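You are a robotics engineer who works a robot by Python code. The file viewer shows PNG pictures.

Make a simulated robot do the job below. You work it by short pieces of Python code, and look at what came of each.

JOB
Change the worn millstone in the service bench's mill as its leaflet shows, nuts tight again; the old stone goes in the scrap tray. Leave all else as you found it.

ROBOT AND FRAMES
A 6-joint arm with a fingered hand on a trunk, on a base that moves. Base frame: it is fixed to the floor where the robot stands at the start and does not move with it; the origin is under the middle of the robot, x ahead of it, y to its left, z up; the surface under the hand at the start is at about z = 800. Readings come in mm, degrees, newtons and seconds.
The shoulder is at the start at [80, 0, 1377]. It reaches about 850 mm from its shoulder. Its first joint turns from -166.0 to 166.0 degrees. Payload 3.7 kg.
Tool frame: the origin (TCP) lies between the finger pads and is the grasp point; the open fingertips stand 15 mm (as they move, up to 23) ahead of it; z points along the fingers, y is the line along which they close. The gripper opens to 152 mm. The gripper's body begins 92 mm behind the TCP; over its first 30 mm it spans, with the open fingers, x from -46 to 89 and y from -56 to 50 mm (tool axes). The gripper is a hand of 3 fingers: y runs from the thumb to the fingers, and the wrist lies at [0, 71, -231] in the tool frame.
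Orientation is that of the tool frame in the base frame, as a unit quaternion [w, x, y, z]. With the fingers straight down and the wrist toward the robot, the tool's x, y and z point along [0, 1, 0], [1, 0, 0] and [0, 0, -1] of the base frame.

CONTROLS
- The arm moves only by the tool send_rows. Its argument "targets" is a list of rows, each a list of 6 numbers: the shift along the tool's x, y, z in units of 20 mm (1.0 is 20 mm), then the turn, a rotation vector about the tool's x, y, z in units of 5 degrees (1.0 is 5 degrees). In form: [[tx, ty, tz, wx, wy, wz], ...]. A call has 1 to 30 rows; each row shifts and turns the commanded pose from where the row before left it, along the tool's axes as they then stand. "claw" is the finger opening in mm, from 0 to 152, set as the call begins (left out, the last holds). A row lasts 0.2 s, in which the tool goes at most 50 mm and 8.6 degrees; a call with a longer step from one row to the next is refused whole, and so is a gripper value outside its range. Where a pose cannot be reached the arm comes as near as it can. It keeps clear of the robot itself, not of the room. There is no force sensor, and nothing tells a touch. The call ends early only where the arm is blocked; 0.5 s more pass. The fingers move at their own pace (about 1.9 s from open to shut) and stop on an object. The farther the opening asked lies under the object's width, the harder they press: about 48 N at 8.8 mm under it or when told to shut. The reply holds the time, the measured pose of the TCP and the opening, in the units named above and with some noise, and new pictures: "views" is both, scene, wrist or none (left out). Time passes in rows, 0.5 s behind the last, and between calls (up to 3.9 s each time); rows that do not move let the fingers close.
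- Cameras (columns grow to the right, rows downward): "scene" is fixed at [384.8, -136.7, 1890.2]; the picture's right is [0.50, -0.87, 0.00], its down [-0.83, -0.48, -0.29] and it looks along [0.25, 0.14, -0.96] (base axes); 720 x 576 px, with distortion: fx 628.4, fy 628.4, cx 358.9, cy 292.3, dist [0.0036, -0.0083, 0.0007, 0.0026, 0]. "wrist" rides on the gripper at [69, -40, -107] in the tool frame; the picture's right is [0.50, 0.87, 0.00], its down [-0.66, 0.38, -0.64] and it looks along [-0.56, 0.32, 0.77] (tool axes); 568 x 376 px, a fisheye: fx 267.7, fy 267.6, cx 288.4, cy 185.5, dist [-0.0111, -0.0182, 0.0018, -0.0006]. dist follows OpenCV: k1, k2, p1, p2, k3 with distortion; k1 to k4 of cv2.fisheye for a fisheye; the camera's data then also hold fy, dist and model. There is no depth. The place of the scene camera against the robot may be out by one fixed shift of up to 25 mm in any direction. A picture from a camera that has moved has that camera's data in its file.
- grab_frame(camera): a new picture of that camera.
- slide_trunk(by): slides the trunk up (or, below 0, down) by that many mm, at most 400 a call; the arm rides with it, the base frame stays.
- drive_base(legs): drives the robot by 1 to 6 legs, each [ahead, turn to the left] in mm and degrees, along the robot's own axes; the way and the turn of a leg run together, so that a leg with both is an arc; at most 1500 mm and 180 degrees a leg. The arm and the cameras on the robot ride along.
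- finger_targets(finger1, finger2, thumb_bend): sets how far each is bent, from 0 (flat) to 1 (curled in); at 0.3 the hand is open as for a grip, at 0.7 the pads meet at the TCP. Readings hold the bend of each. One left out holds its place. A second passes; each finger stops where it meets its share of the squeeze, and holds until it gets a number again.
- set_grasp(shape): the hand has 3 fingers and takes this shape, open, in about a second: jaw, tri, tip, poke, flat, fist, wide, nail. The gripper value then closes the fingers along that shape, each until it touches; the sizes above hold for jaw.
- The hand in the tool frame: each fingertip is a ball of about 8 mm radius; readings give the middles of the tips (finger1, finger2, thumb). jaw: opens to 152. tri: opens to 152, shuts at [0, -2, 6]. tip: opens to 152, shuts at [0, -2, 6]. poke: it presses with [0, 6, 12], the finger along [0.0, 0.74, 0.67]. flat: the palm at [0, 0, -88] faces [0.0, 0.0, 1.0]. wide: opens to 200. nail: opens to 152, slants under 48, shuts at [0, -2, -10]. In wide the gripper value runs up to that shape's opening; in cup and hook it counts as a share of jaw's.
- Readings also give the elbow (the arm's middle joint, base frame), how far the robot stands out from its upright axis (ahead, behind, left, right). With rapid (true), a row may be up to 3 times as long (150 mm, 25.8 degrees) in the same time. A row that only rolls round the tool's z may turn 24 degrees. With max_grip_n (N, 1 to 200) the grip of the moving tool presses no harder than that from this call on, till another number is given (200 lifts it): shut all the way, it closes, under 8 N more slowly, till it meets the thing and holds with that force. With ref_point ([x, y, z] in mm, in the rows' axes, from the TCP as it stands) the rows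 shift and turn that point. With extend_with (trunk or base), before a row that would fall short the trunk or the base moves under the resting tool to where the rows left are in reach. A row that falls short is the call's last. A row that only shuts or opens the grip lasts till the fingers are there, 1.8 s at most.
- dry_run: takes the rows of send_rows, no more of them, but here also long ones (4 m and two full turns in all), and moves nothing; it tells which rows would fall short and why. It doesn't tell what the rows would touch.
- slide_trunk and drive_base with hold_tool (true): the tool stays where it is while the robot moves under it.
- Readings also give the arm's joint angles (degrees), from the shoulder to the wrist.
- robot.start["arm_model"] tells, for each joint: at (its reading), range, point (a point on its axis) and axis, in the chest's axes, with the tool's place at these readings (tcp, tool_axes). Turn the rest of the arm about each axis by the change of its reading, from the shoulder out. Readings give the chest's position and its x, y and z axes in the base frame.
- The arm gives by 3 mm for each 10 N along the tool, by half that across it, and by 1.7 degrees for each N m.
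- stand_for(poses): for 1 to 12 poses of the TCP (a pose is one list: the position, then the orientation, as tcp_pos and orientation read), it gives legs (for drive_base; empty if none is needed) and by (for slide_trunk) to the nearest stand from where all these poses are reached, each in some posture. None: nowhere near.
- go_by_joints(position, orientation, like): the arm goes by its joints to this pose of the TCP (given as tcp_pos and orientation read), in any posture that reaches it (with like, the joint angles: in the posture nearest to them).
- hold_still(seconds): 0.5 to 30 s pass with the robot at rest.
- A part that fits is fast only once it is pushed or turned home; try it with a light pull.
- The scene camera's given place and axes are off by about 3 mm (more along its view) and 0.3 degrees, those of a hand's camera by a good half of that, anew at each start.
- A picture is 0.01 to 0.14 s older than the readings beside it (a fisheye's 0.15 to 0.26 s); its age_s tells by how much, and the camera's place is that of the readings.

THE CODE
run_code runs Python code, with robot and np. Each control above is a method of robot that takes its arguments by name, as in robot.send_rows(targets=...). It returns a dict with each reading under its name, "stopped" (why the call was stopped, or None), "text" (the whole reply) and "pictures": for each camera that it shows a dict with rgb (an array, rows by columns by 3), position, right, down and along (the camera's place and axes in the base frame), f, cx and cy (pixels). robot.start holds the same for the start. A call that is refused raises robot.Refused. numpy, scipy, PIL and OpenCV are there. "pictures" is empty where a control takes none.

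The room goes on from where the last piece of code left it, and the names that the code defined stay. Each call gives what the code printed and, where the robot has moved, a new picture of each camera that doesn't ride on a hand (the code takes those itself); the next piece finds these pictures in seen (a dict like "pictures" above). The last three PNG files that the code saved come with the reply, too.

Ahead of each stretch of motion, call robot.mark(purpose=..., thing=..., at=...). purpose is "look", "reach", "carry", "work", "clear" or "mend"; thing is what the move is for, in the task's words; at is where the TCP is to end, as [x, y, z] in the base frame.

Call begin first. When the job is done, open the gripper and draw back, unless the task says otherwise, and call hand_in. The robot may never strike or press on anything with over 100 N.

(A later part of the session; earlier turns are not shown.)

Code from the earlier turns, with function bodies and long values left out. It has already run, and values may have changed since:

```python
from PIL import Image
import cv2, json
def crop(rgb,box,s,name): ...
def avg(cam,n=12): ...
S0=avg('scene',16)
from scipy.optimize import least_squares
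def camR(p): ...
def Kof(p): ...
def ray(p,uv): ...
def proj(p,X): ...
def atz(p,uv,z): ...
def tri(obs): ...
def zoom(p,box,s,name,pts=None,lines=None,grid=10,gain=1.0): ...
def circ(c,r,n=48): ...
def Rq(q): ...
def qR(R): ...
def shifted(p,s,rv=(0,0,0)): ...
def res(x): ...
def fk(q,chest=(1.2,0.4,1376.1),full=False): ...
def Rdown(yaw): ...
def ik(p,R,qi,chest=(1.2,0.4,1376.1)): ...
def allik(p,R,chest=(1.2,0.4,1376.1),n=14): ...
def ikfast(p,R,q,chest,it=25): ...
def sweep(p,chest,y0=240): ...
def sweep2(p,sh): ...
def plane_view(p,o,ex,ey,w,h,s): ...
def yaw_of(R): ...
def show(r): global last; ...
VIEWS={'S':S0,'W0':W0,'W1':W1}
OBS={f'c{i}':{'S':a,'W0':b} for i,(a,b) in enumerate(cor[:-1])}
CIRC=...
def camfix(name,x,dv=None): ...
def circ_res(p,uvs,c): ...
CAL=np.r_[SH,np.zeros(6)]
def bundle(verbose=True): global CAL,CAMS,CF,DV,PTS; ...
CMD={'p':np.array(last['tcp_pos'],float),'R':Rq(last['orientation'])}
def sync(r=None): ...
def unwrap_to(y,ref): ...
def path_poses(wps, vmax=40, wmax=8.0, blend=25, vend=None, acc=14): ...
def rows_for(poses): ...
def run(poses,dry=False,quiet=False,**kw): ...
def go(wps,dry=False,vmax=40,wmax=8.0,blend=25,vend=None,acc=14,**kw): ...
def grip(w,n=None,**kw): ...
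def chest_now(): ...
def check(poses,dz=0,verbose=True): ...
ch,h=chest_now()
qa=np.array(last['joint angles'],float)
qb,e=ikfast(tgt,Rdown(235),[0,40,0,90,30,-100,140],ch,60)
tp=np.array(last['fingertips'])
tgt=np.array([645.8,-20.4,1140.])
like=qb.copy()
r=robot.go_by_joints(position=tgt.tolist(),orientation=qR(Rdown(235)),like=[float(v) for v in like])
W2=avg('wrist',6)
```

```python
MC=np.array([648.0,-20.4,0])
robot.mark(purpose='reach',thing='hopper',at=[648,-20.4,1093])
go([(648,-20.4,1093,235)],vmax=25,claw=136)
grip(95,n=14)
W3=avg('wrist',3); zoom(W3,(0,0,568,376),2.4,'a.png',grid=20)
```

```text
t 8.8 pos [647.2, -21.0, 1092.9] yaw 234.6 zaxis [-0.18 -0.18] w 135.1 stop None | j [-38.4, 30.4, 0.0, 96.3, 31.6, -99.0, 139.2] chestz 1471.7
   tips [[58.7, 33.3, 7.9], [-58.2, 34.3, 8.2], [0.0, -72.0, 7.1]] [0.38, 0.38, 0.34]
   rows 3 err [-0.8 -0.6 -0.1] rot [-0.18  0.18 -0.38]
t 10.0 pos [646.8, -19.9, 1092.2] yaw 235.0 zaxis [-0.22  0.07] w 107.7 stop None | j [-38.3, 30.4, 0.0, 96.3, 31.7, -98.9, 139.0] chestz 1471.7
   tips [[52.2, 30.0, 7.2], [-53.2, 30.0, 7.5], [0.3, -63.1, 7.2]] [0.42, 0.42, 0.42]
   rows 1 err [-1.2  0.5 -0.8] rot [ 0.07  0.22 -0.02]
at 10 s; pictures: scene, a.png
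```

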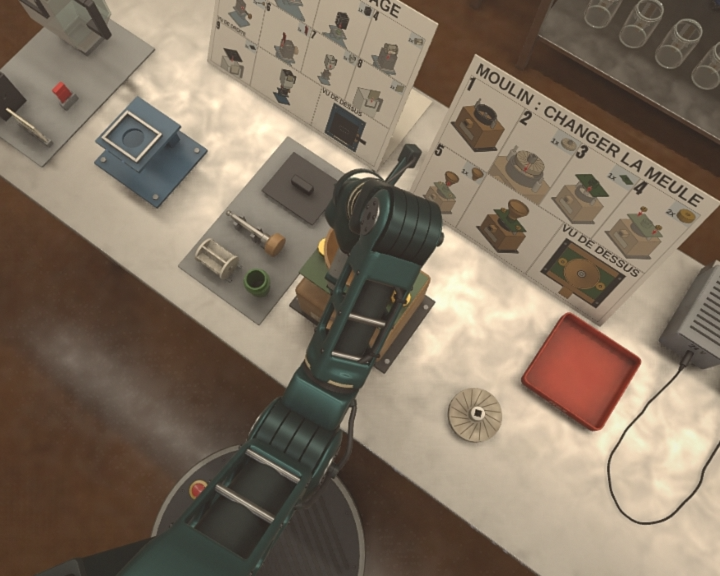

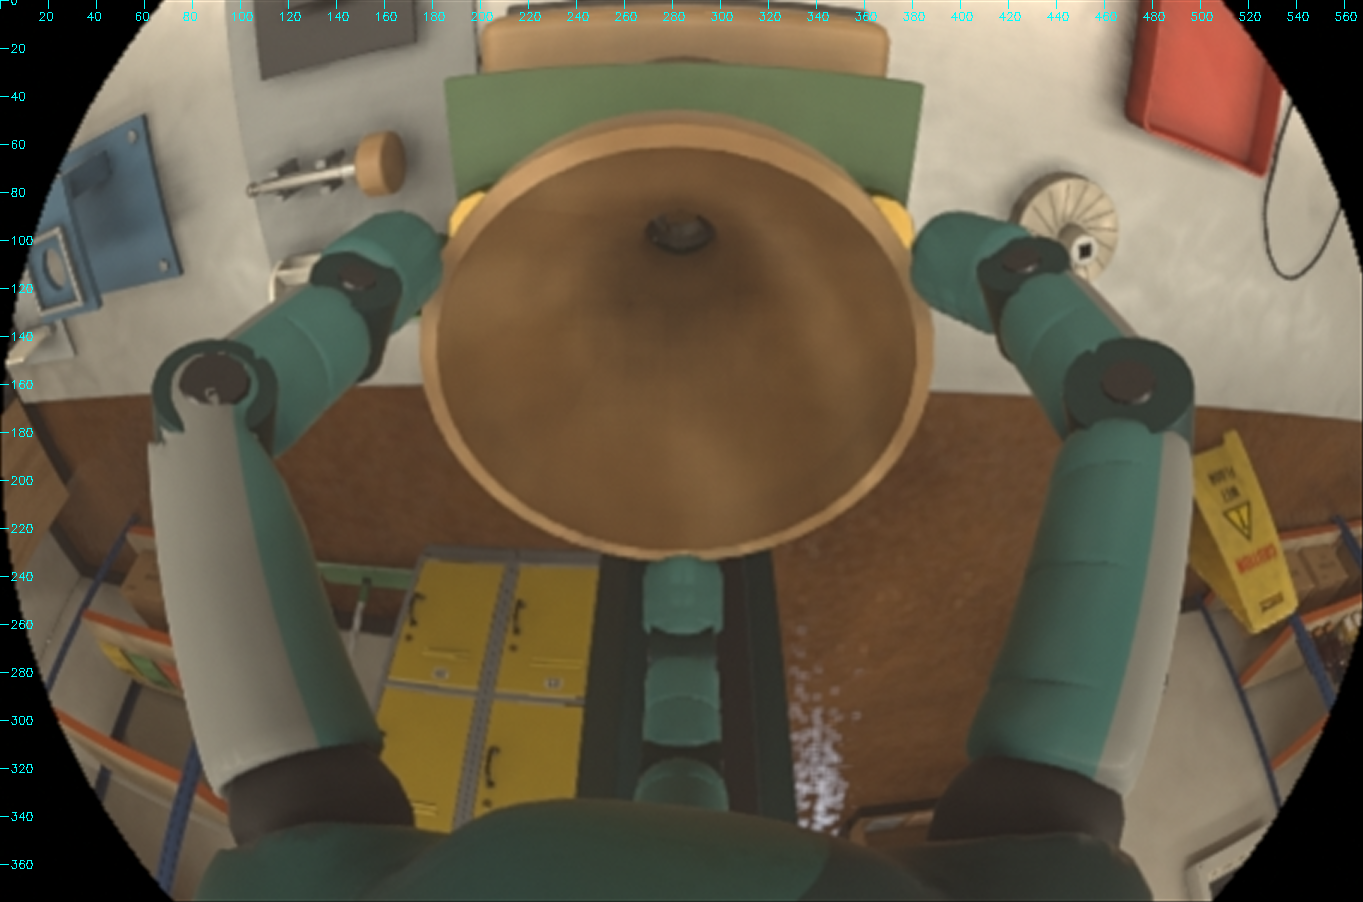

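```python
robot.mark(purpose='mend',thing='hopper',at=[648,-20.4,1086])
run([(CMD['p'].copy(),235),(CMD['p'].copy(),235),(np.array([648.4,-20.4,1086]),235)],claw=122)
grip(95,n=14)
W3=avg('wrist',3); zoom(W3,(130,20,440,290),4,'a.png',grid=20)
```

```text
t 11.9 pos [647.8, -20.0, 1085.9] yaw 234.8 zaxis [-0.29 -0.15] w 118.9 stop None | j [-38.4, 29.9, 0.0, 95.5, 31.5, -97.8, 138.4] chestz 1471.7
   tips [[60.3, 34.2, 6.3], [-58.6, 34.1, 5.9], [-1.0, -70.3, 5.8]] [0.38, 0.38, 0.39]
   rows 3 err [-0.6  0.4 -0.1] rot [-0.15  0.29 -0.17]
t 13.0 pos [648.0, -19.7, 1086.2] yaw 235.1 zaxis [-0.25 -0.04] w 106.7 stop None | j [-38.4, 29.9, 0.0, 95.5, 31.6, -97.9, 138.3] chestz 1471.7
   tips [[53.2, 30.5, 6.2], [-52.9, 30.5, 5.9], [0.0, -61.5, 5.8]] [0.42, 0.42, 0.42]
   rows 1 err [-0.4  0.7  0.2] rot [-0.04  0.25  0.09]
at 13 s; pictures: scene, a.png
```

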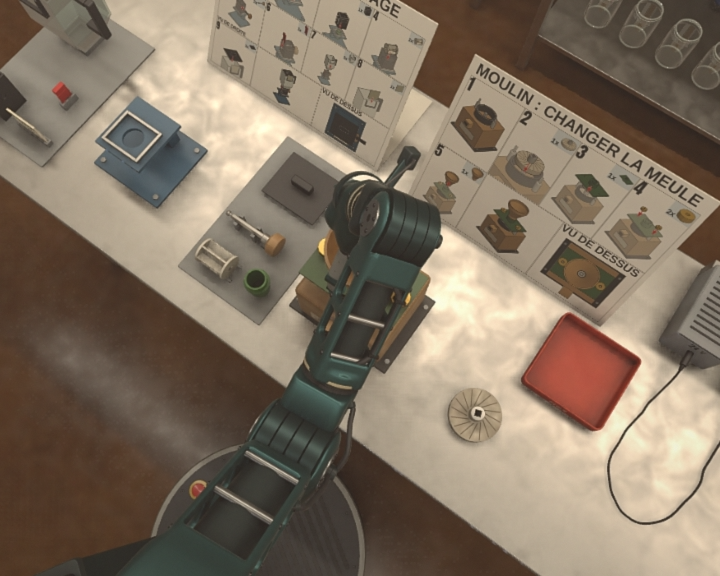

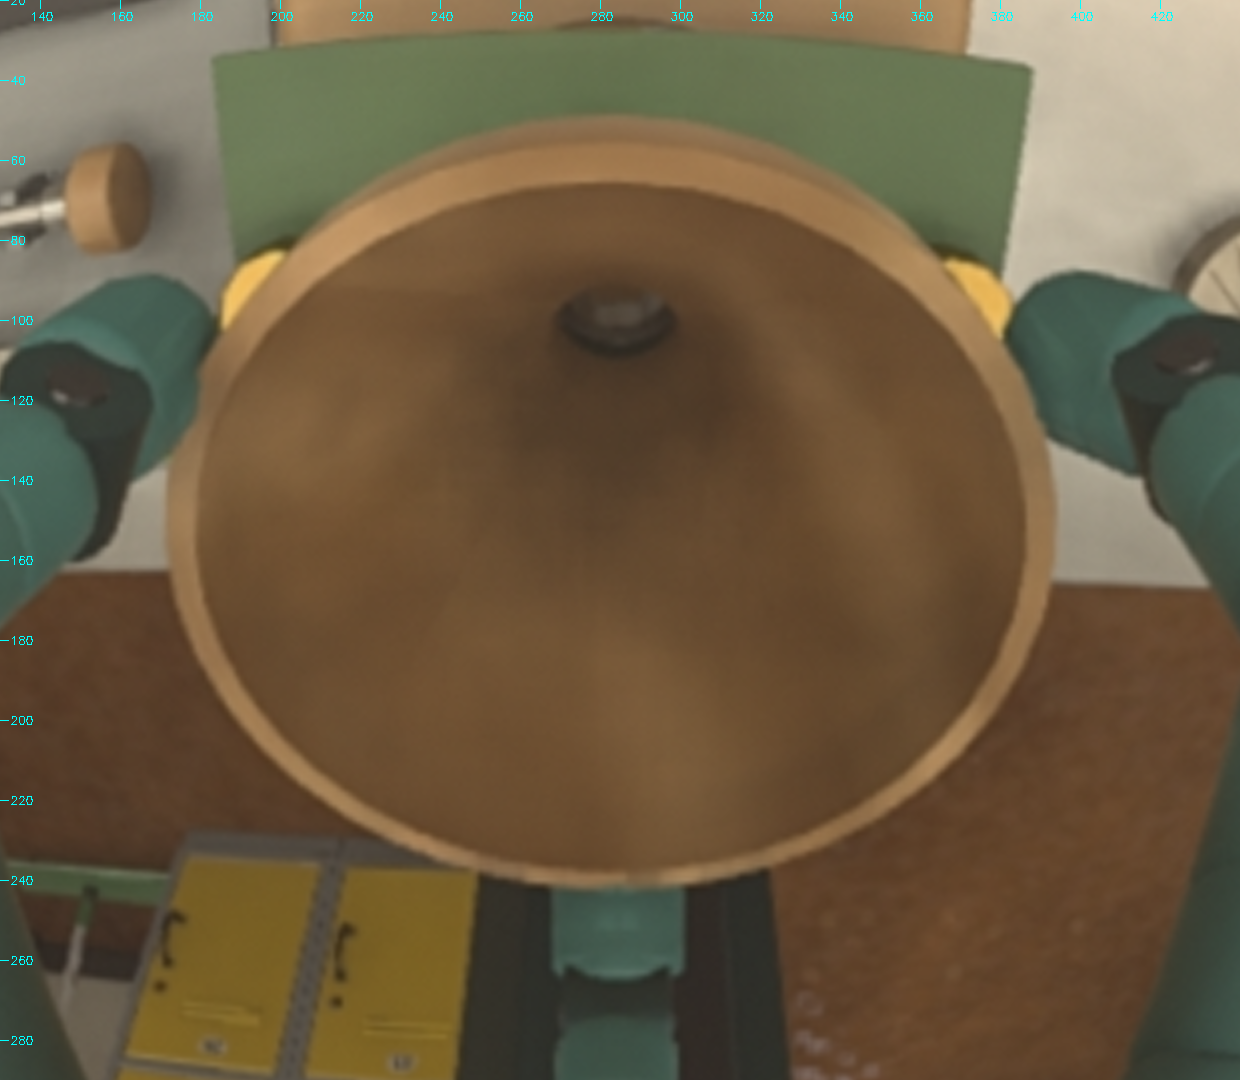

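```python
HOP_GRIP=CMD['p'].copy()
robot.mark(purpose='carry',thing='hopper',at=[722,-218,920])
go([(648.4,-20.4,1136,235)],vmax=14,acc=6)
W4=avg('wrist',3); zoom(W4,(130,0,440,290),4,'a.png',grid=20)
```

```text
t 14.5 pos [648.7, -20.1, 1136.7] yaw 235.1 zaxis [-0.14 -0.07] w 106.9 stop None | j [-38.4, 34.5, 0.0, 99.6, 32.6, -105.2, 143.0] chestz 1471.7
   tips [[53.2, 30.5, 6.2], [-52.5, 31.0, 6.8], [0.0, -61.5, 5.8]] [0.42, 0.42, 0.42]
   rows 5 err [0.3 0.3 0.7] rot [-0.07  0.14  0.09]
at 14 s; pictures: scene, a.png
```

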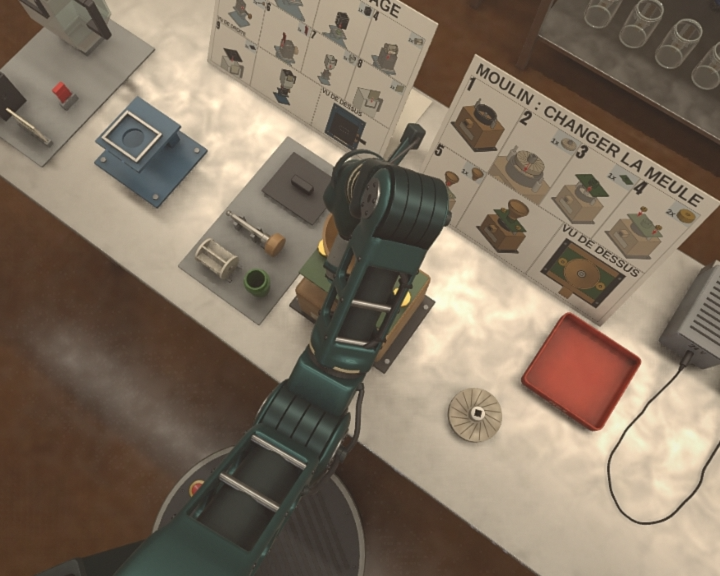

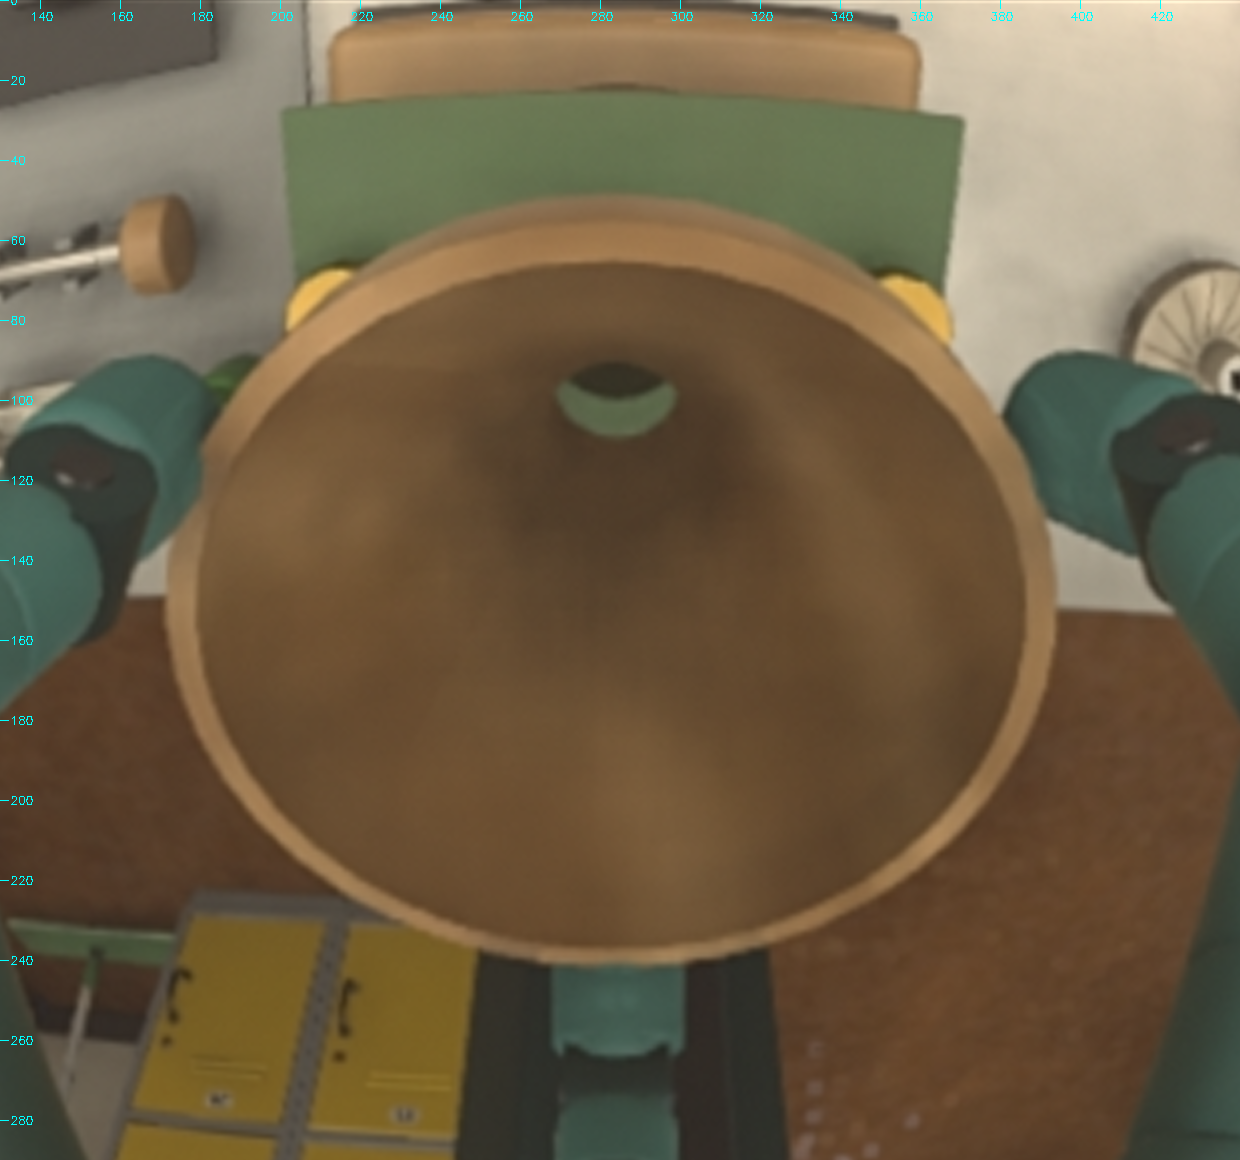

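```python
zoom(W4,(260,80,310,120),20,'a.png',grid=5,gain=1.5)
zoom(S0,(348,255,378,285),25,'b.png',grid=5,gain=2)
zoom(S0,(470,195,540,265),14,'c.png',grid=10,gain=1.3)
```

```text
at 14 s; pictures: a.png, b.png, c.png
```

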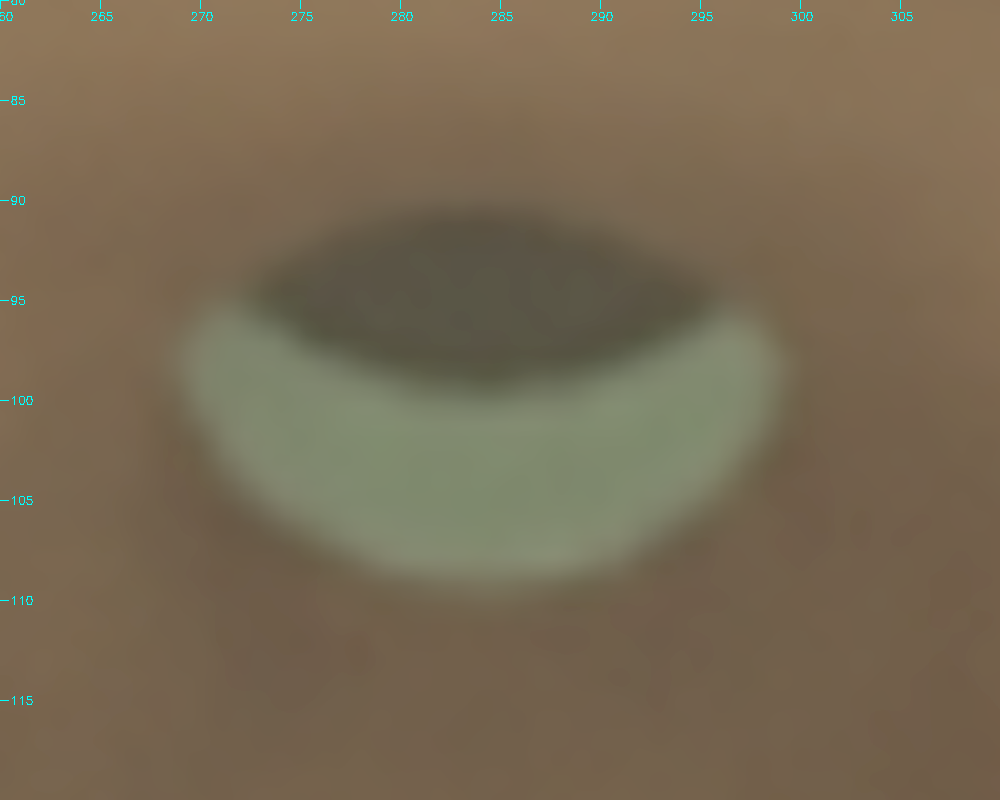

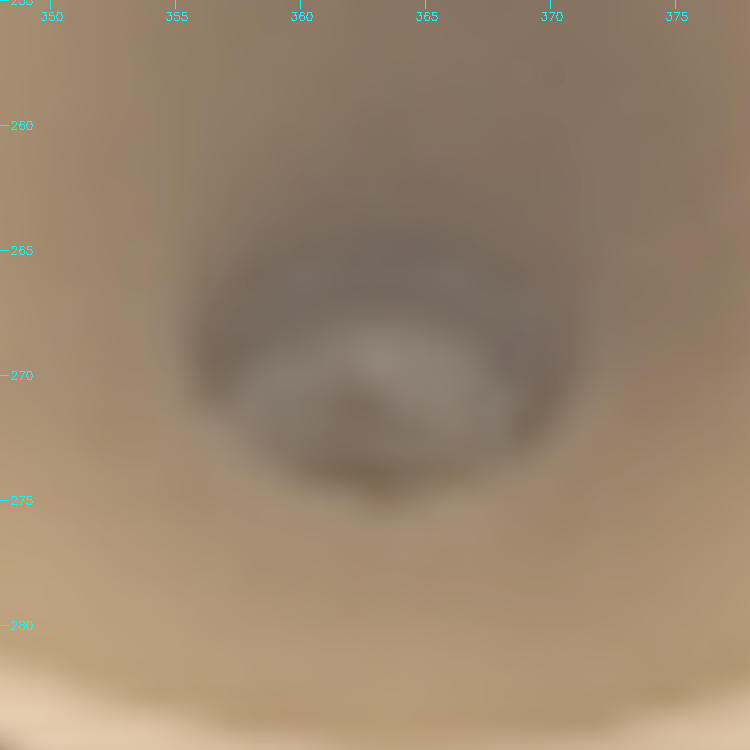

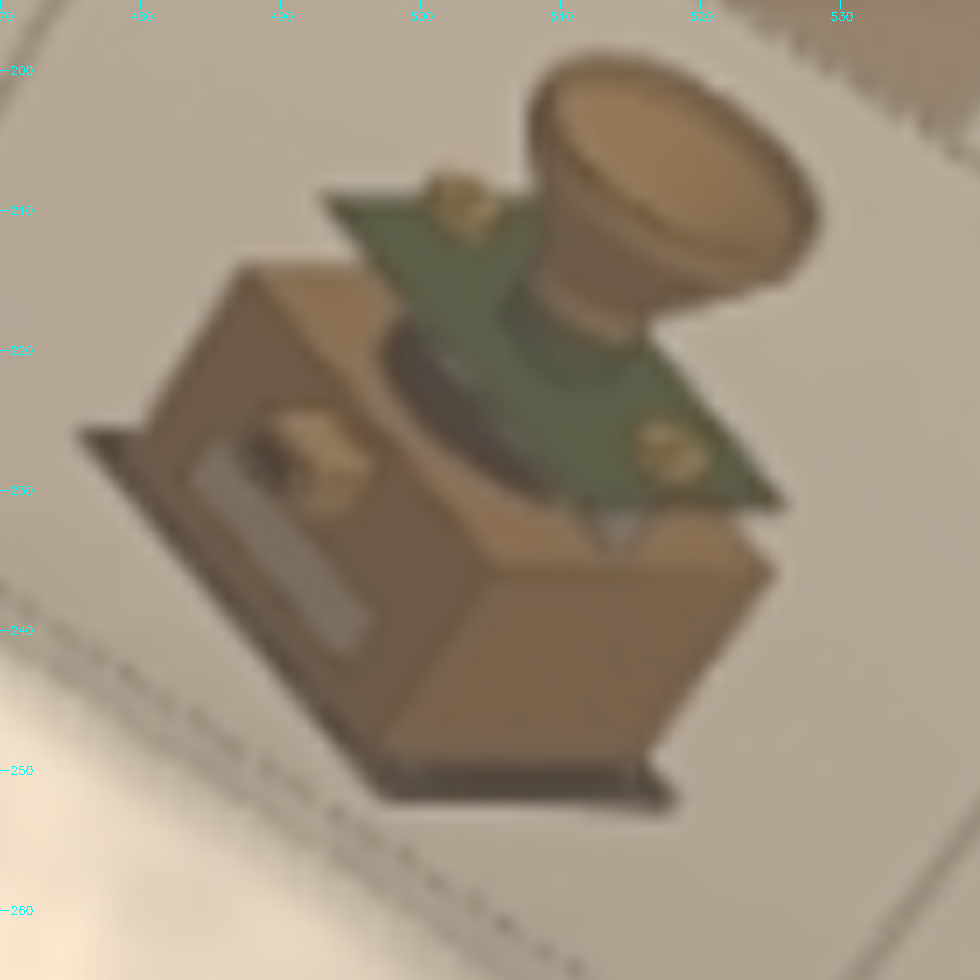

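```python
def fitcirc(p,uvs,xy=None,z=None,r=None,init=(0,0,0,15)):
    fixed=[None if xy is None else xy[0],None if xy is None else xy[1],z,r]
    fr=[i for i in range(4) if fixed[i] is None]
    def mk(x):
        c=np.array([0 if v is None else v for v in fixed],float); c[fr]=x; return c
    s=least_squares(lambda x:circ_res(p,uvs,mk(x)),np.array(init,float)[fr]); return mk(s.x),np.round(s.fun,2)
w=camfix(W4,CAL)
rim,_=fitcirc(w,[(171.5,150),(393.8,150),(283,241),(283,55.3),(210,219),(360,215)],r=56.2,init=(648,-20,1136,56)); print(rim,_)
print(fitcirc(w,[(268.8,98.7),(272,104.6),(277,107.7),(284,109.3),(291,108),(296,104.7),(299.3,98.7)],xy=rim[:2],init=(0,0,1025,13)))
print(fitcirc(w,[(269.2,97),(274,93.2),(284,90.2),(294,93.2),(298.8,97)],xy=rim[:2],init=(0,0,1045,13)))
print(fitcirc(CAMS['S'],[(355.2,270),(357.5,266.2),(363.3,263.8),(369,266.2),(371.3,270)],xy=MC[:2],init=(0,0,975,13)))
```

```text
[ 648.86  -20.54 1136.84   56.2 ] [ 0.14 -0.35  0.15  0.09 -0.47  0.47]
(array([ 648.86,  -20.54, 1034.27,   12.96]), array([-0.05, -0.27,  0.12,  0.11,  0.  , -0.08,  0.17]))
(array([ 648.86,  -20.54, 1059.84,   13.47]), array([ 0.16,  0.32, -0.15, -0.02, -0.31]))
(array([648.  , -20.4 , 985.12,  12.56]), array([-0.06,  0.05, -0.09,  0.08,  0.02]))
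at 14 s; pictures: none, as the robot has not moved
```

```python
wp=[(700,-205,1120,205),(706,-222,925,196)]
ps=path_poses(wp,blend=70,vend=8)
_=check(ps+[(np.array([706,-222,900.]),196)])
run(ps+[(np.array([706,-222,900.]),196)],dry=True)
```

```text
[ 652.  -33. 1135.] 233 [   1.   34.   99.   32. -105.  143.] 0.0
[ 659.  -59. 1133.] 229 [   4.   35.   98.   32. -103.  143.] 0.0
[ 669.  -95. 1130.] 223 [   8.   36.   95.   30. -101.  144.] 0.0
[ 679. -131. 1126.] 217 [ 11.  37.  92.  29. -99. 144.] 0.0
[ 689. -167. 1119.] 211 [ 15.  38.  88.  28. -95. 144.] 0.0
[ 697. -195. 1097.] 206 [ 17.  38.  82.  26. -89. 144.] 0.0
[ 702. -209. 1062.] 202 [ 18.  37.  77.  25. -82. 143.] 0.0
[ 703. -213. 1025.] 201 [ 18.  36.  71.  25. -75. 141.] 0.0
[ 704. -217.  987.] 199 [ 19.  35.  64.  25. -67. 139.] 0.0
[ 705. -220.  953.] 197 [ 19.  36.  55.  26. -59. 137.] 0.0
[ 706. -221.  933.] 196 [ 19.  37.  49.  27. -54. 135.] 0.0
[ 706. -222.  925.] 196 [ 19.  37.  46.  28. -52. 134.] 0.0
[ 706. -222.  900.] 196 [ 19.  40.  34.  31. -45. 128.] 0.0
13 every row is in reach
fingertips at the last pose, as now bent (base frame): [[692.0, -281.0, 893.0], [661.0, -180.0, 893.0], [765.0, -205.0, 894.0]]
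at 14 s; pictures: scene
```

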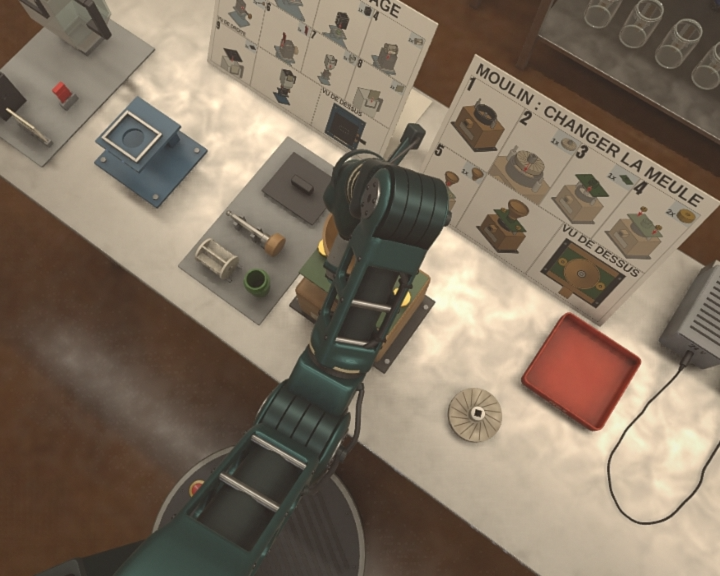

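```python
robot.mark(purpose='carry',thing='hopper',at=[706,-222,902])
go([(700,-205,1120,205),(706,-222,914,196)],blend=70,vend=8)
W5=avg('wrist',3); zoom(W5,(0,0,568,376),2.4,'a.png',grid=20)
S1=avg('scene',8); zoom(S1,(280,190,540,400),5,'b.png',grid=10,gain=1.3)
```

```text
t 17.4 pos [705.4, -222.3, 914.3] yaw 196.0 zaxis [-0.02  0.16] w 107.0 stop None | j [-18.7, 38.3, 0.0, 41.3, 29.3, -49.0, 131.9] chestz 1471.7
   tips [[53.2, 30.5, 6.2], [-52.7, 30.3, 6.9], [0.0, -61.5, 5.8]] [0.42, 0.42, 0.42]
   rows 12 err [-0.6 -0.3  0.3] rot [0.16 0.02 0.01]
at 17 s; pictures: scene, a.png, b.png
```

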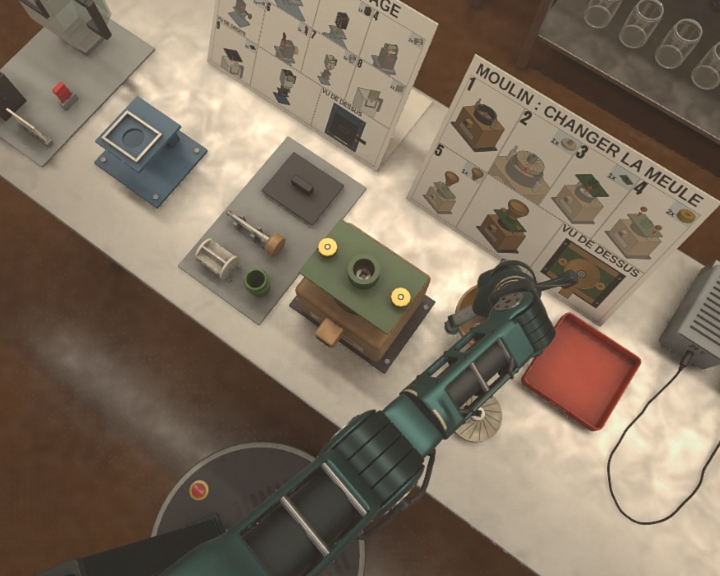

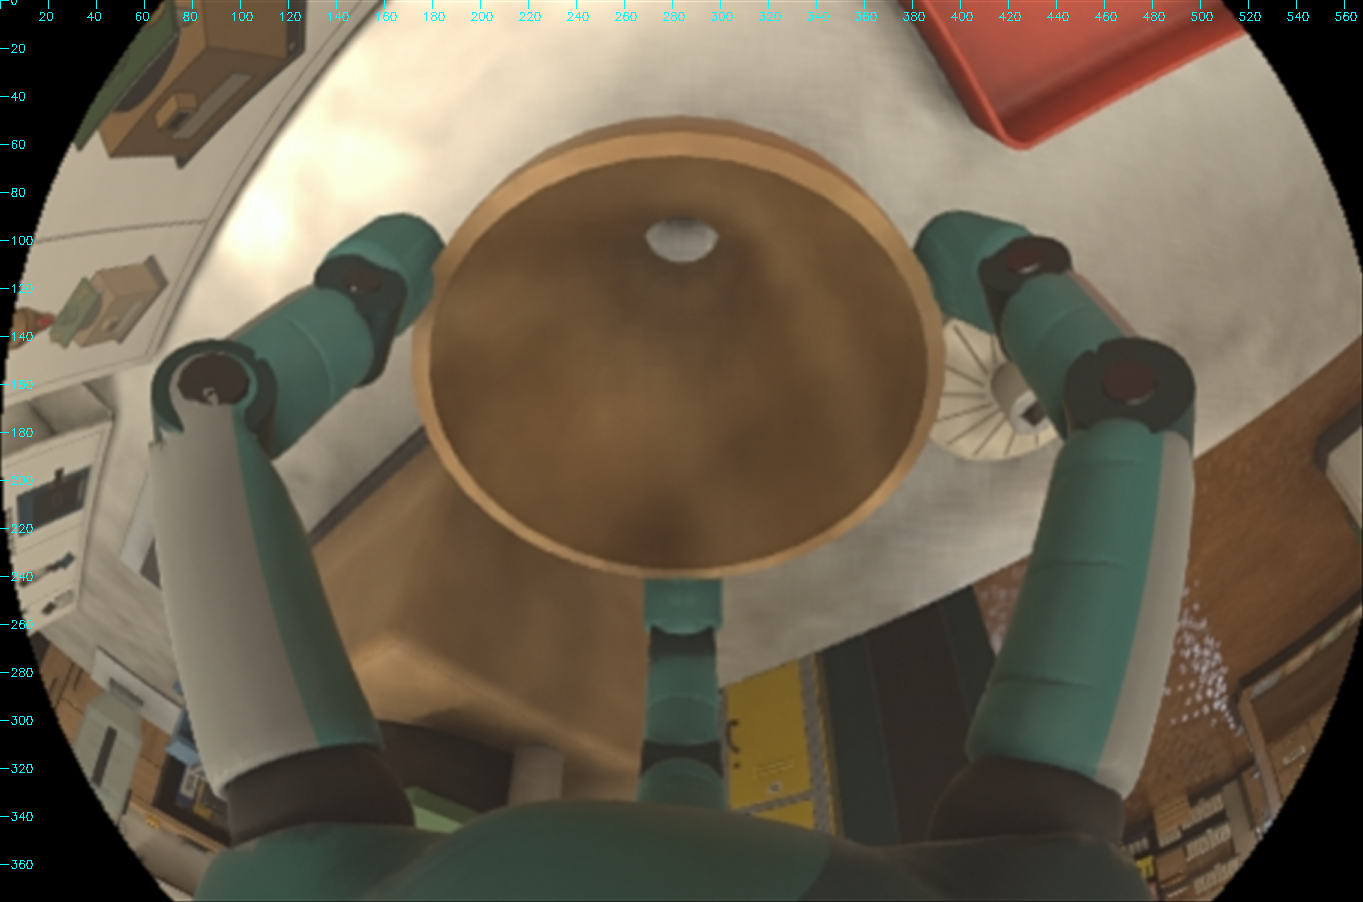

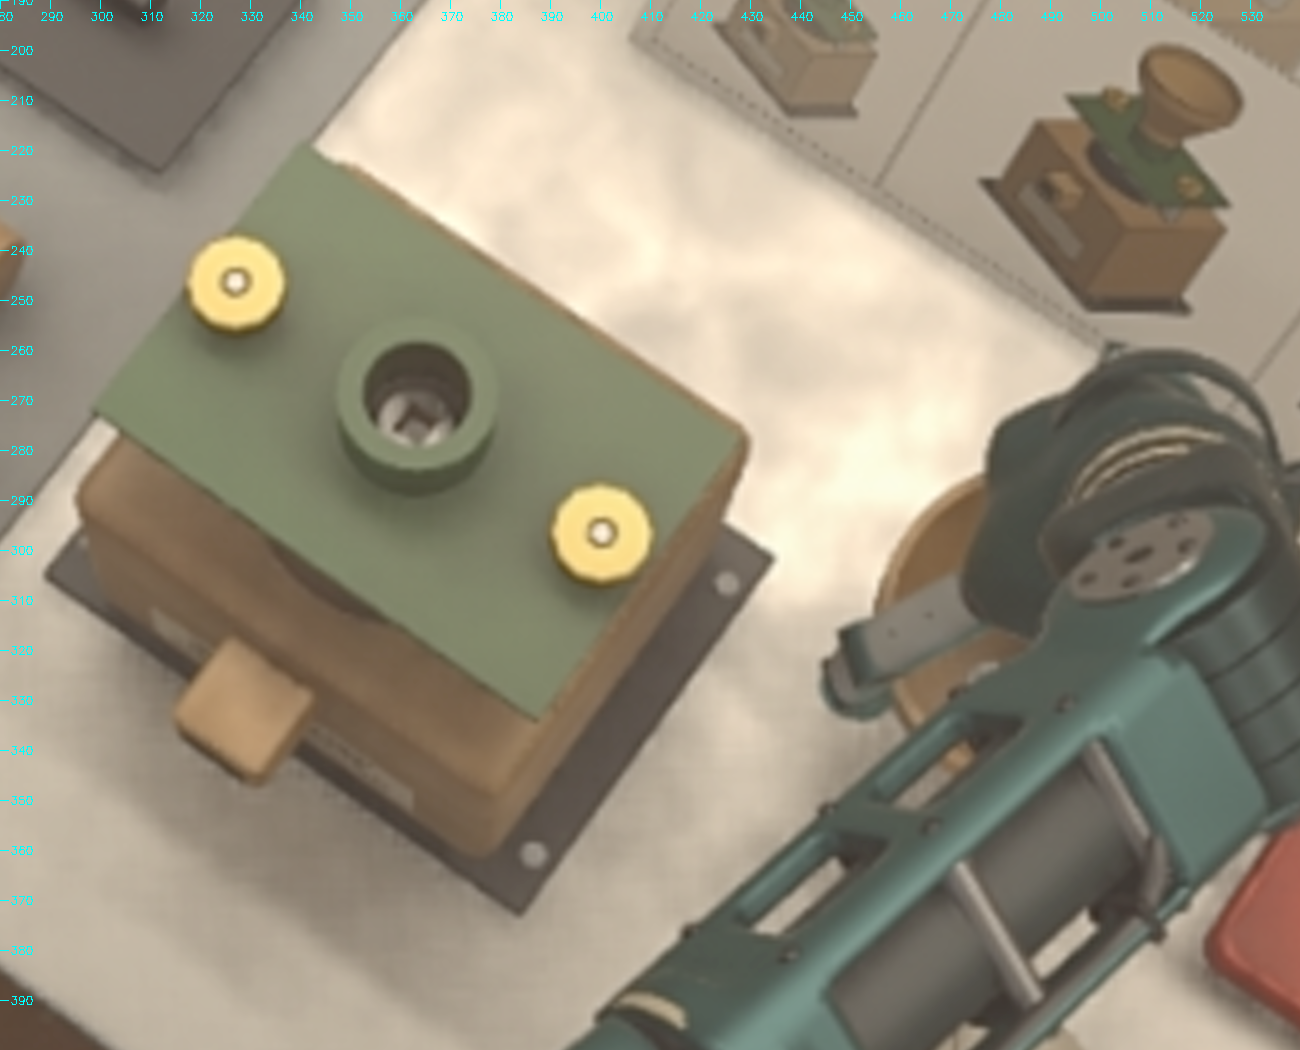

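```python
go([(706,-222,901,196)],vmax=6,acc=4,vend=2)
W6=avg('wrist',3)
def sbs(ps,box,s,name,gain=1.0):
    ims=[]
    for p in ps:
        zoom(p,box,s,'/tmp/_z.png',gain=gain); ims.append(np.array(Image.open('/tmp/_z.png')))
    Image.fromarray(np.hstack(ims)).save(name)
sbs([W5,W6],(240,40,330,260),5,'a.png',gain=1.3)
```

```text
t 18.7 pos [707.2, -221.1, 901.9] yaw 196.0 zaxis [-0.02  0.16] w 106.7 stop None | j [-18.8, 40.1, 0.0, 34.9, 31.4, -45.0, 128.7] chestz 1471.7
   tips [[52.7, 30.9, 7.1], [-52.3, 31.0, 6.8], [0.0, -61.5, 5.8]] [0.42, 0.42, 0.42]
   rows 4 err [1.2 0.9 0.9] rot [0.16 0.02 0.01]
at 19 s; pictures: scene, _z.png, a.png
```

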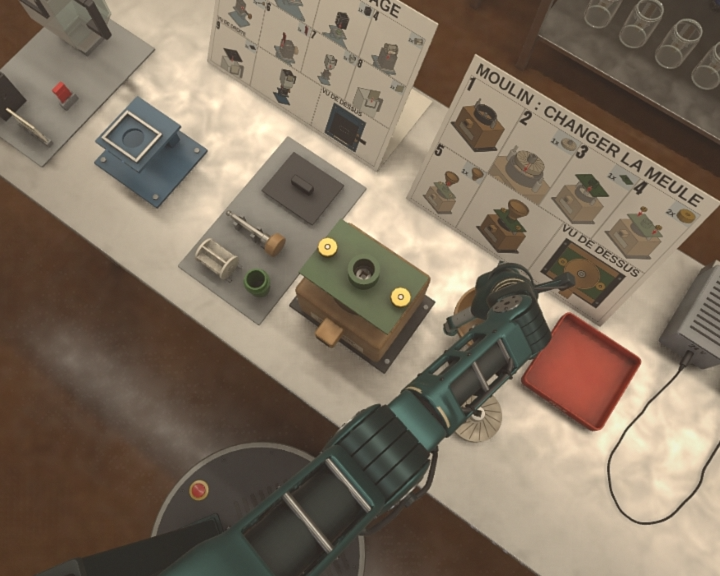

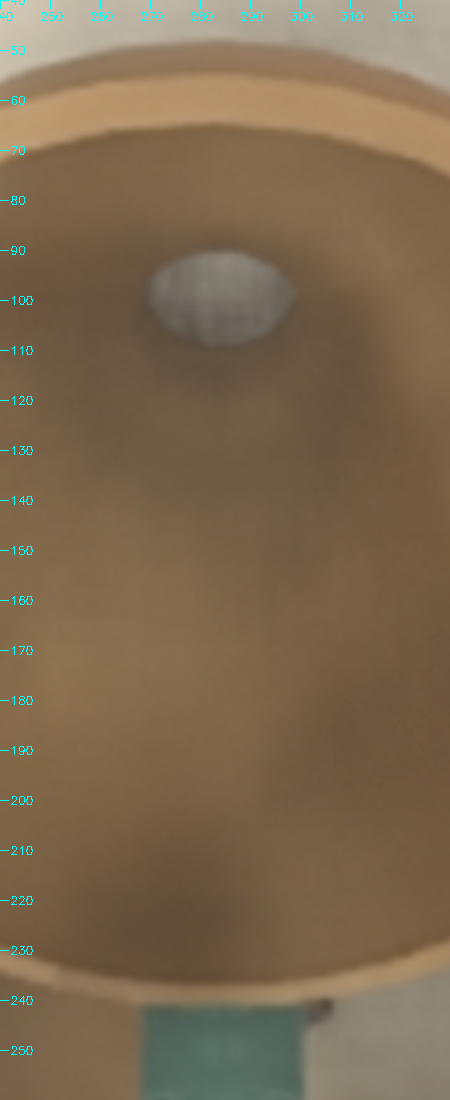

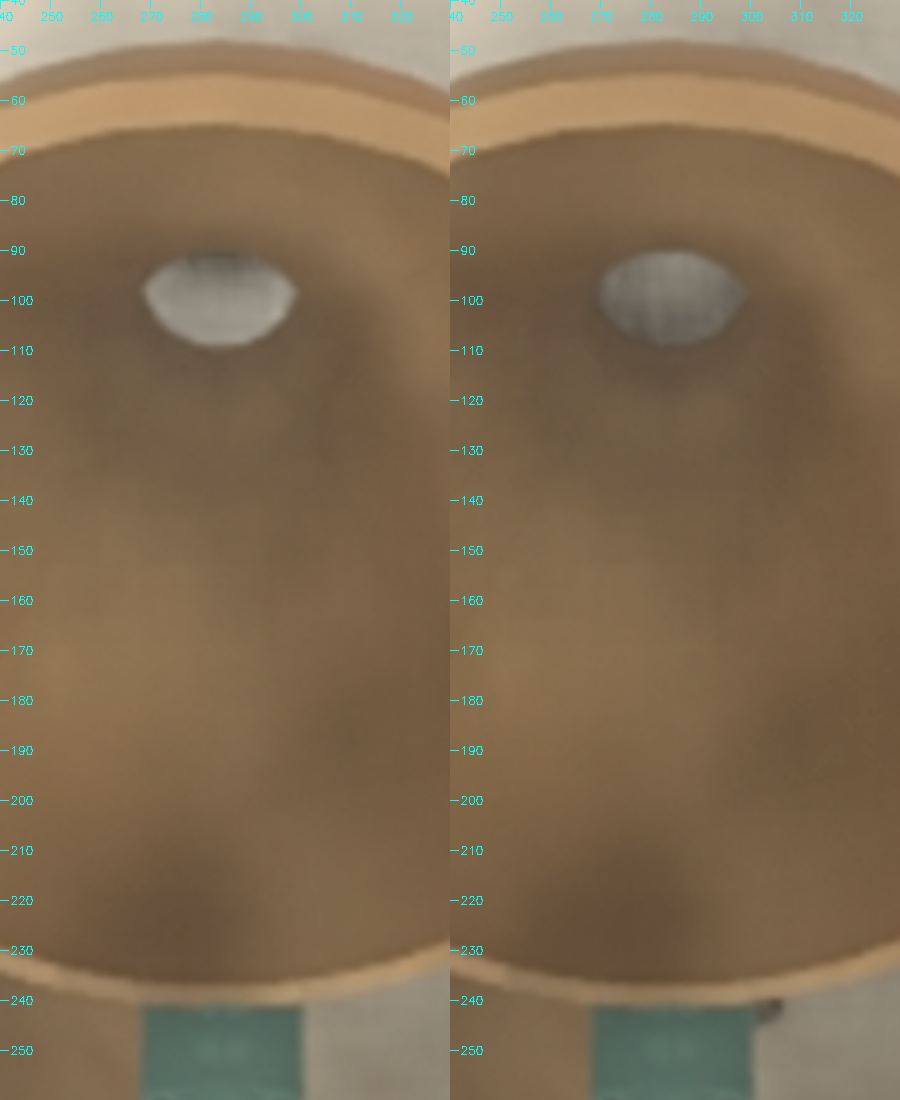

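```python
def sbs(ps,box,s,name,gain=1.0,**kw):
    ims=[]
    for p in ps:
        import io
        b=io.BytesIO(); b.name='z.bmp'
        zoom(p,box,s,'/tmp/_z.bmp',gain=gain,**kw); ims.append(np.array(Image.open('/tmp/_z.bmp')))
    Image.fromarray(np.hstack(ims)).save(name)
go([(706,-222,898,196)],vmax=3,acc=3)
W7=avg('wrist',3)
def shift_px(a,b,box):
    x0,y0,x1,y1=box
    A=cv2.cvtColor(a['rgb'],cv2.COLOR_RGB2GRAY).astype(np.float32)[y0:y1,x0:x1]; B=cv2.cvtColor(b['rgb'],cv2.COLOR_RGB2GRAY).astype(np.float32)[y0:y1,x0:x1]
    M=np.eye(2,3,dtype=np.float32)
    try: cc,M=cv2.findTransformECC(A,B,M,cv2.MOTION_TRANSLATION,(3,100,1e-6),None,3)
    except Exception as e: return None
    return M[:,2],round(cc,3)
for a,b in [(W5,W6),(W6,W7)]:
    print('rim',shift_px(a,b,(200,190,260,228)),shift_px(a,b,(240,52,330,80)),'tray',shift_px(a,b,(390,10,480,85)),'mill',shift_px(a,b,(170,290,260,330)))
w=camfix(W7,CAL); X=atz(w,(430,60),830); print('expected px for 3mm',proj(w,X)-proj(w,X-[0,0,3]))
```

```text
t 19.4 pos [706.8, -221.3, 901.4] yaw 196.1 zaxis [0.23 0.11] w 106.6 stop None | j [-18.7, 40.5, 0.0, 33.7, 32.0, -44.3, 128.0] chestz 1472.1
   tips [[52.7, 30.9, 7.1], [-52.3, 31.0, 6.8], [0.0, -61.5, 5.8]] [0.42, 0.42, 0.42]
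   rows 1 err [0.8 0.7 3.4] rot [ 0.11 -0.23  0.1 ]
rim (array([0.22, 0.17], dtype=float32), 0.968) (array([-0.12, -0.06], dtype=float32), 0.993) tray (array([8.47, 4.59], dtype=float32), 0.983) mill (array([-2.59, 13.87], dtype=float32), 0.989)
rim (array([-0.24,  0.46], dtype=float32), 0.995) (array([0.04, 0.51], dtype=float32), 0.923) tray (array([0.25, 0.63], dtype=float32), 0.995) mill (array([0.36, 0.91], dtype=float32), 0.984)
expected px for 3mm [1.82 1.07]
at 19 s; pictures: scene
```

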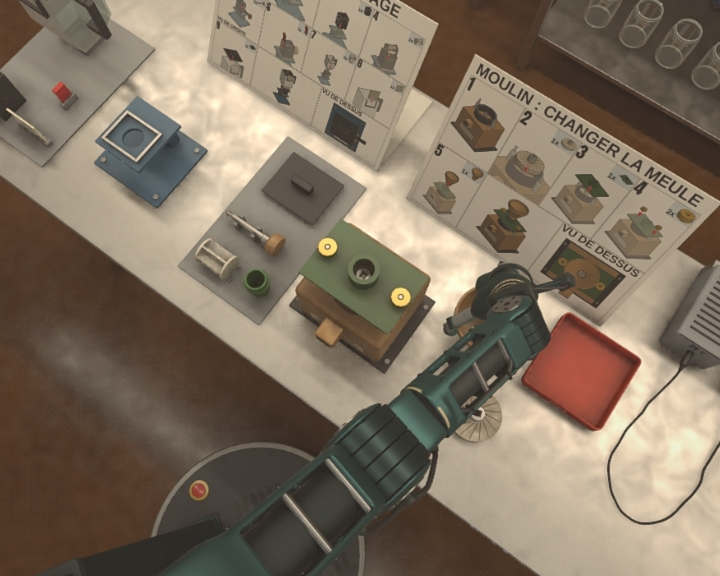

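```python
HOP_SET=np.array([706,-222,901.5])
VIEWS['S1']=S1
Sc=CAMS['S']
print('NL',tri([(Sc,(327.1,246.3)),(CAMS['W1'],(217.5,31.7))]))
for z in (982,985,988): print(z,atz(Sc,(400.2,296.5),z),atz(Sc,(327.1,246.3),z))
print('collar',fitcirc(Sc,[(347.3,268.5),(379.3,268.5),(363.3,283.8),(363.3,253.5)],xy=MC[:2],init=(0,0,1000,24)),fitcirc(Sc,[(352.4,268.5),(374.3,268.5),(363.3,279),(363.3,258.2)],xy=MC[:2],init=(0,0,1000,24)))
del VIEWS['S1']
robot.mark(purpose='clear',thing='hopper',at=[706,-222,950])
P=HOP_SET.copy()
run([(P,196)]*3+[(P+[0,0,8],196),(P+[0,0,28],196),(P+[-1,2,58],196)],claw=130)
robot.mark(purpose='reach',thing='right nut',at=[641,-88,986])
go([(700,-200,1035,196),(641,-88,1030,196)],claw=46,blend=50,acc=20,vend=10)
W8=avg('wrist',5); zoom(W8,(0,0,568,376),2.4,'a.png',grid=20)
```

```text
NL (array([655.38,  47.7 , 987.59]), [array([0.1, 0. ]), array([-0.1, -0.1])])
982 [642.34 -87.86 982.  ] [656.98  49.11 982.  ]
985 [641.49 -88.08 985.  ] [656.08  48.44 985.  ]
988 [640.64 -88.3  988.  ] [655.18  47.77 988.  ]
collar (array([ 648.  ,  -20.4 , 1000.32,   24.  ]), array([-0.18,  0.13,  0.03,  0.02])) (array([ 648.  ,  -20.4 , 1000.29,   16.45]), array([-0.1 ,  0.1 ,  0.01, -0.01]))
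t 21.1 pos [704.0, -220.1, 959.7] yaw 196.1 zaxis [0.14 0.18] w 130.0 stop None | j [-18.8, 35.2, 0.0, 57.4, 25.0, -60.4, 139.2] chestz 1470.6
   tips [[63.4, 35.6, 6.8], [-63.6, 36.4, 6.8], [0.2, -74.5, 6.4]] [0.36, 0.36, 0.36]
   rows 6 err [-1.  -0.1  0.2] rot [ 0.18 -0.14  0.1 ]
t 22.9 pos [641.4, -87.8, 1029.3] yaw 196.1 zaxis [0.14 0.18] w 49.4 stop None | j [-34.1, 20.6, 0.0, 98.1, 12.6, -80.6, 162.9] chestz 1470.6
   tips [[25.8, 14.7, 6.5], [-25.9, 15.8, 5.8], [0.3, -34.3, 5.2]] [0.59, 0.59, 0.56]
   rows 7 err [ 0.4  0.2 -0.7] rot [ 0.18 -0.14  0.1 ]
at 23 s; pictures: scene, a.png
```

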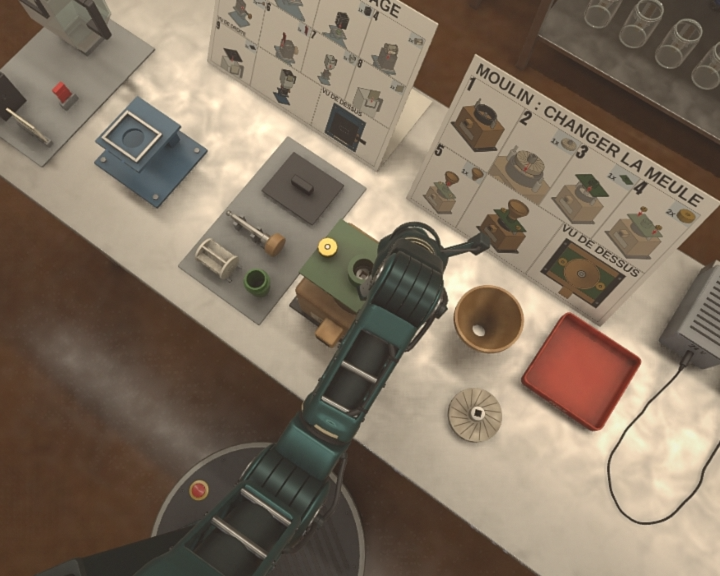

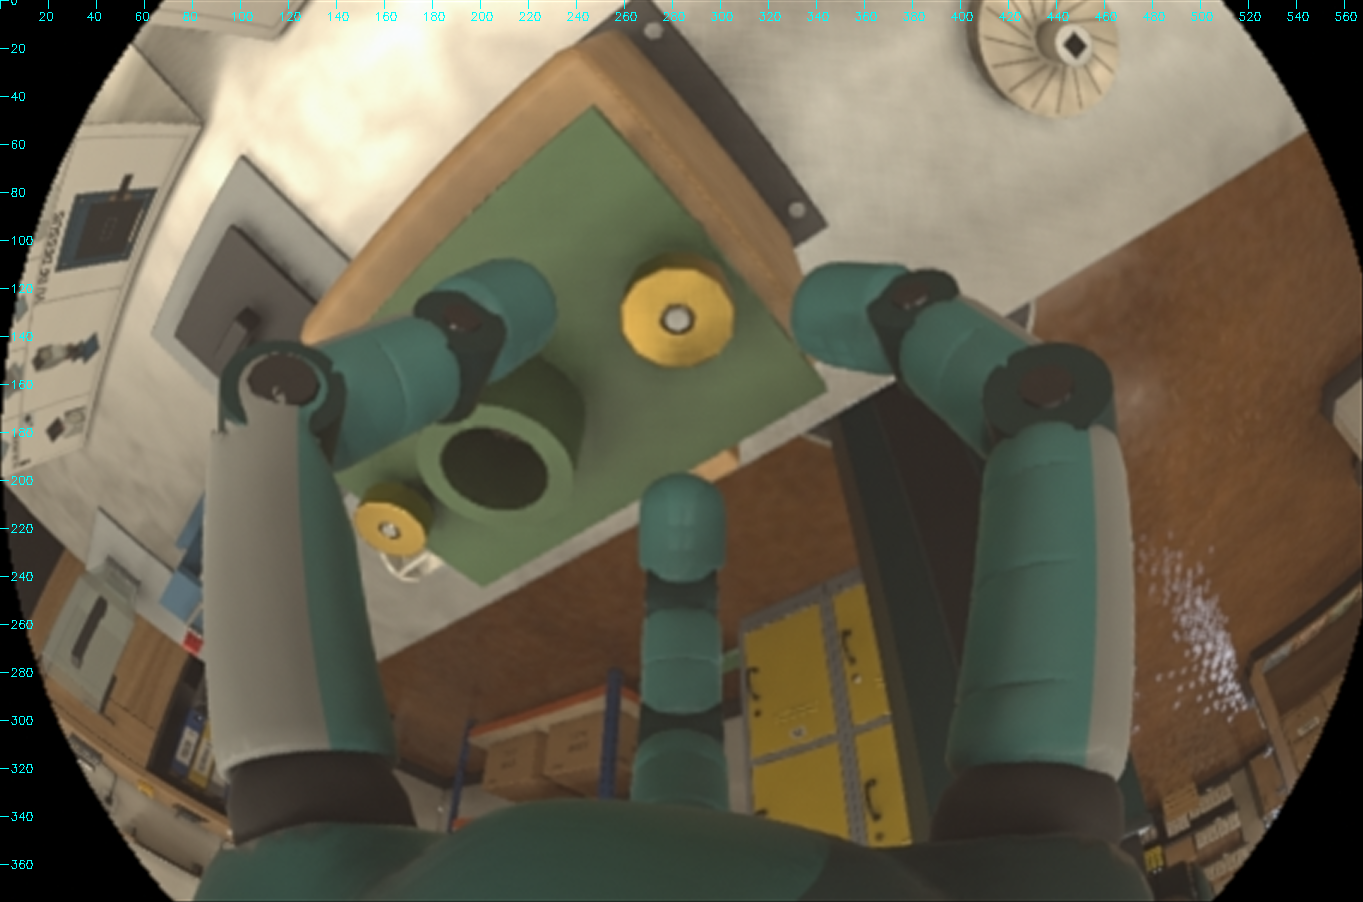

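```python
VIEWS['W8']=W8
w=camfix(W8,CAL); Rt=Rq(last['orientation']); pt=np.array(last['tcp_pos'])
ims=[]
for ang in (30,270):
    e=Rt@np.array([np.cos(np.radians(ang)),np.sin(np.radians(ang)),0])
    im=np.ascontiguousarray(plane_view(w,pt-70*Rt[:,2],e,Rt[:,2],100,100,7))
    for k in range(0,100,10):
        cv2.line(im,(k*7,0),(k*7,700),(0,255,255),1); cv2.putText(im,str(k),(k*7+2,12),0,0.4,(0,255,255),1)
        cv2.line(im,(0,k*7),(700,k*7),(0,255,255),1); cv2.putText(im,str(k-70),(2,k*7+12),0,0.4,(0,255,255),1)
    ims.append(im)
Image.fromarray(np.hstack(ims)).save('a.png')
zoom(W8,(140,0,360,250),6,'b.png')
zoom(W8,(395,0,475,60),12,'c.png')
```

```text
at 23 s; pictures: a.png, b.png, c.png
```

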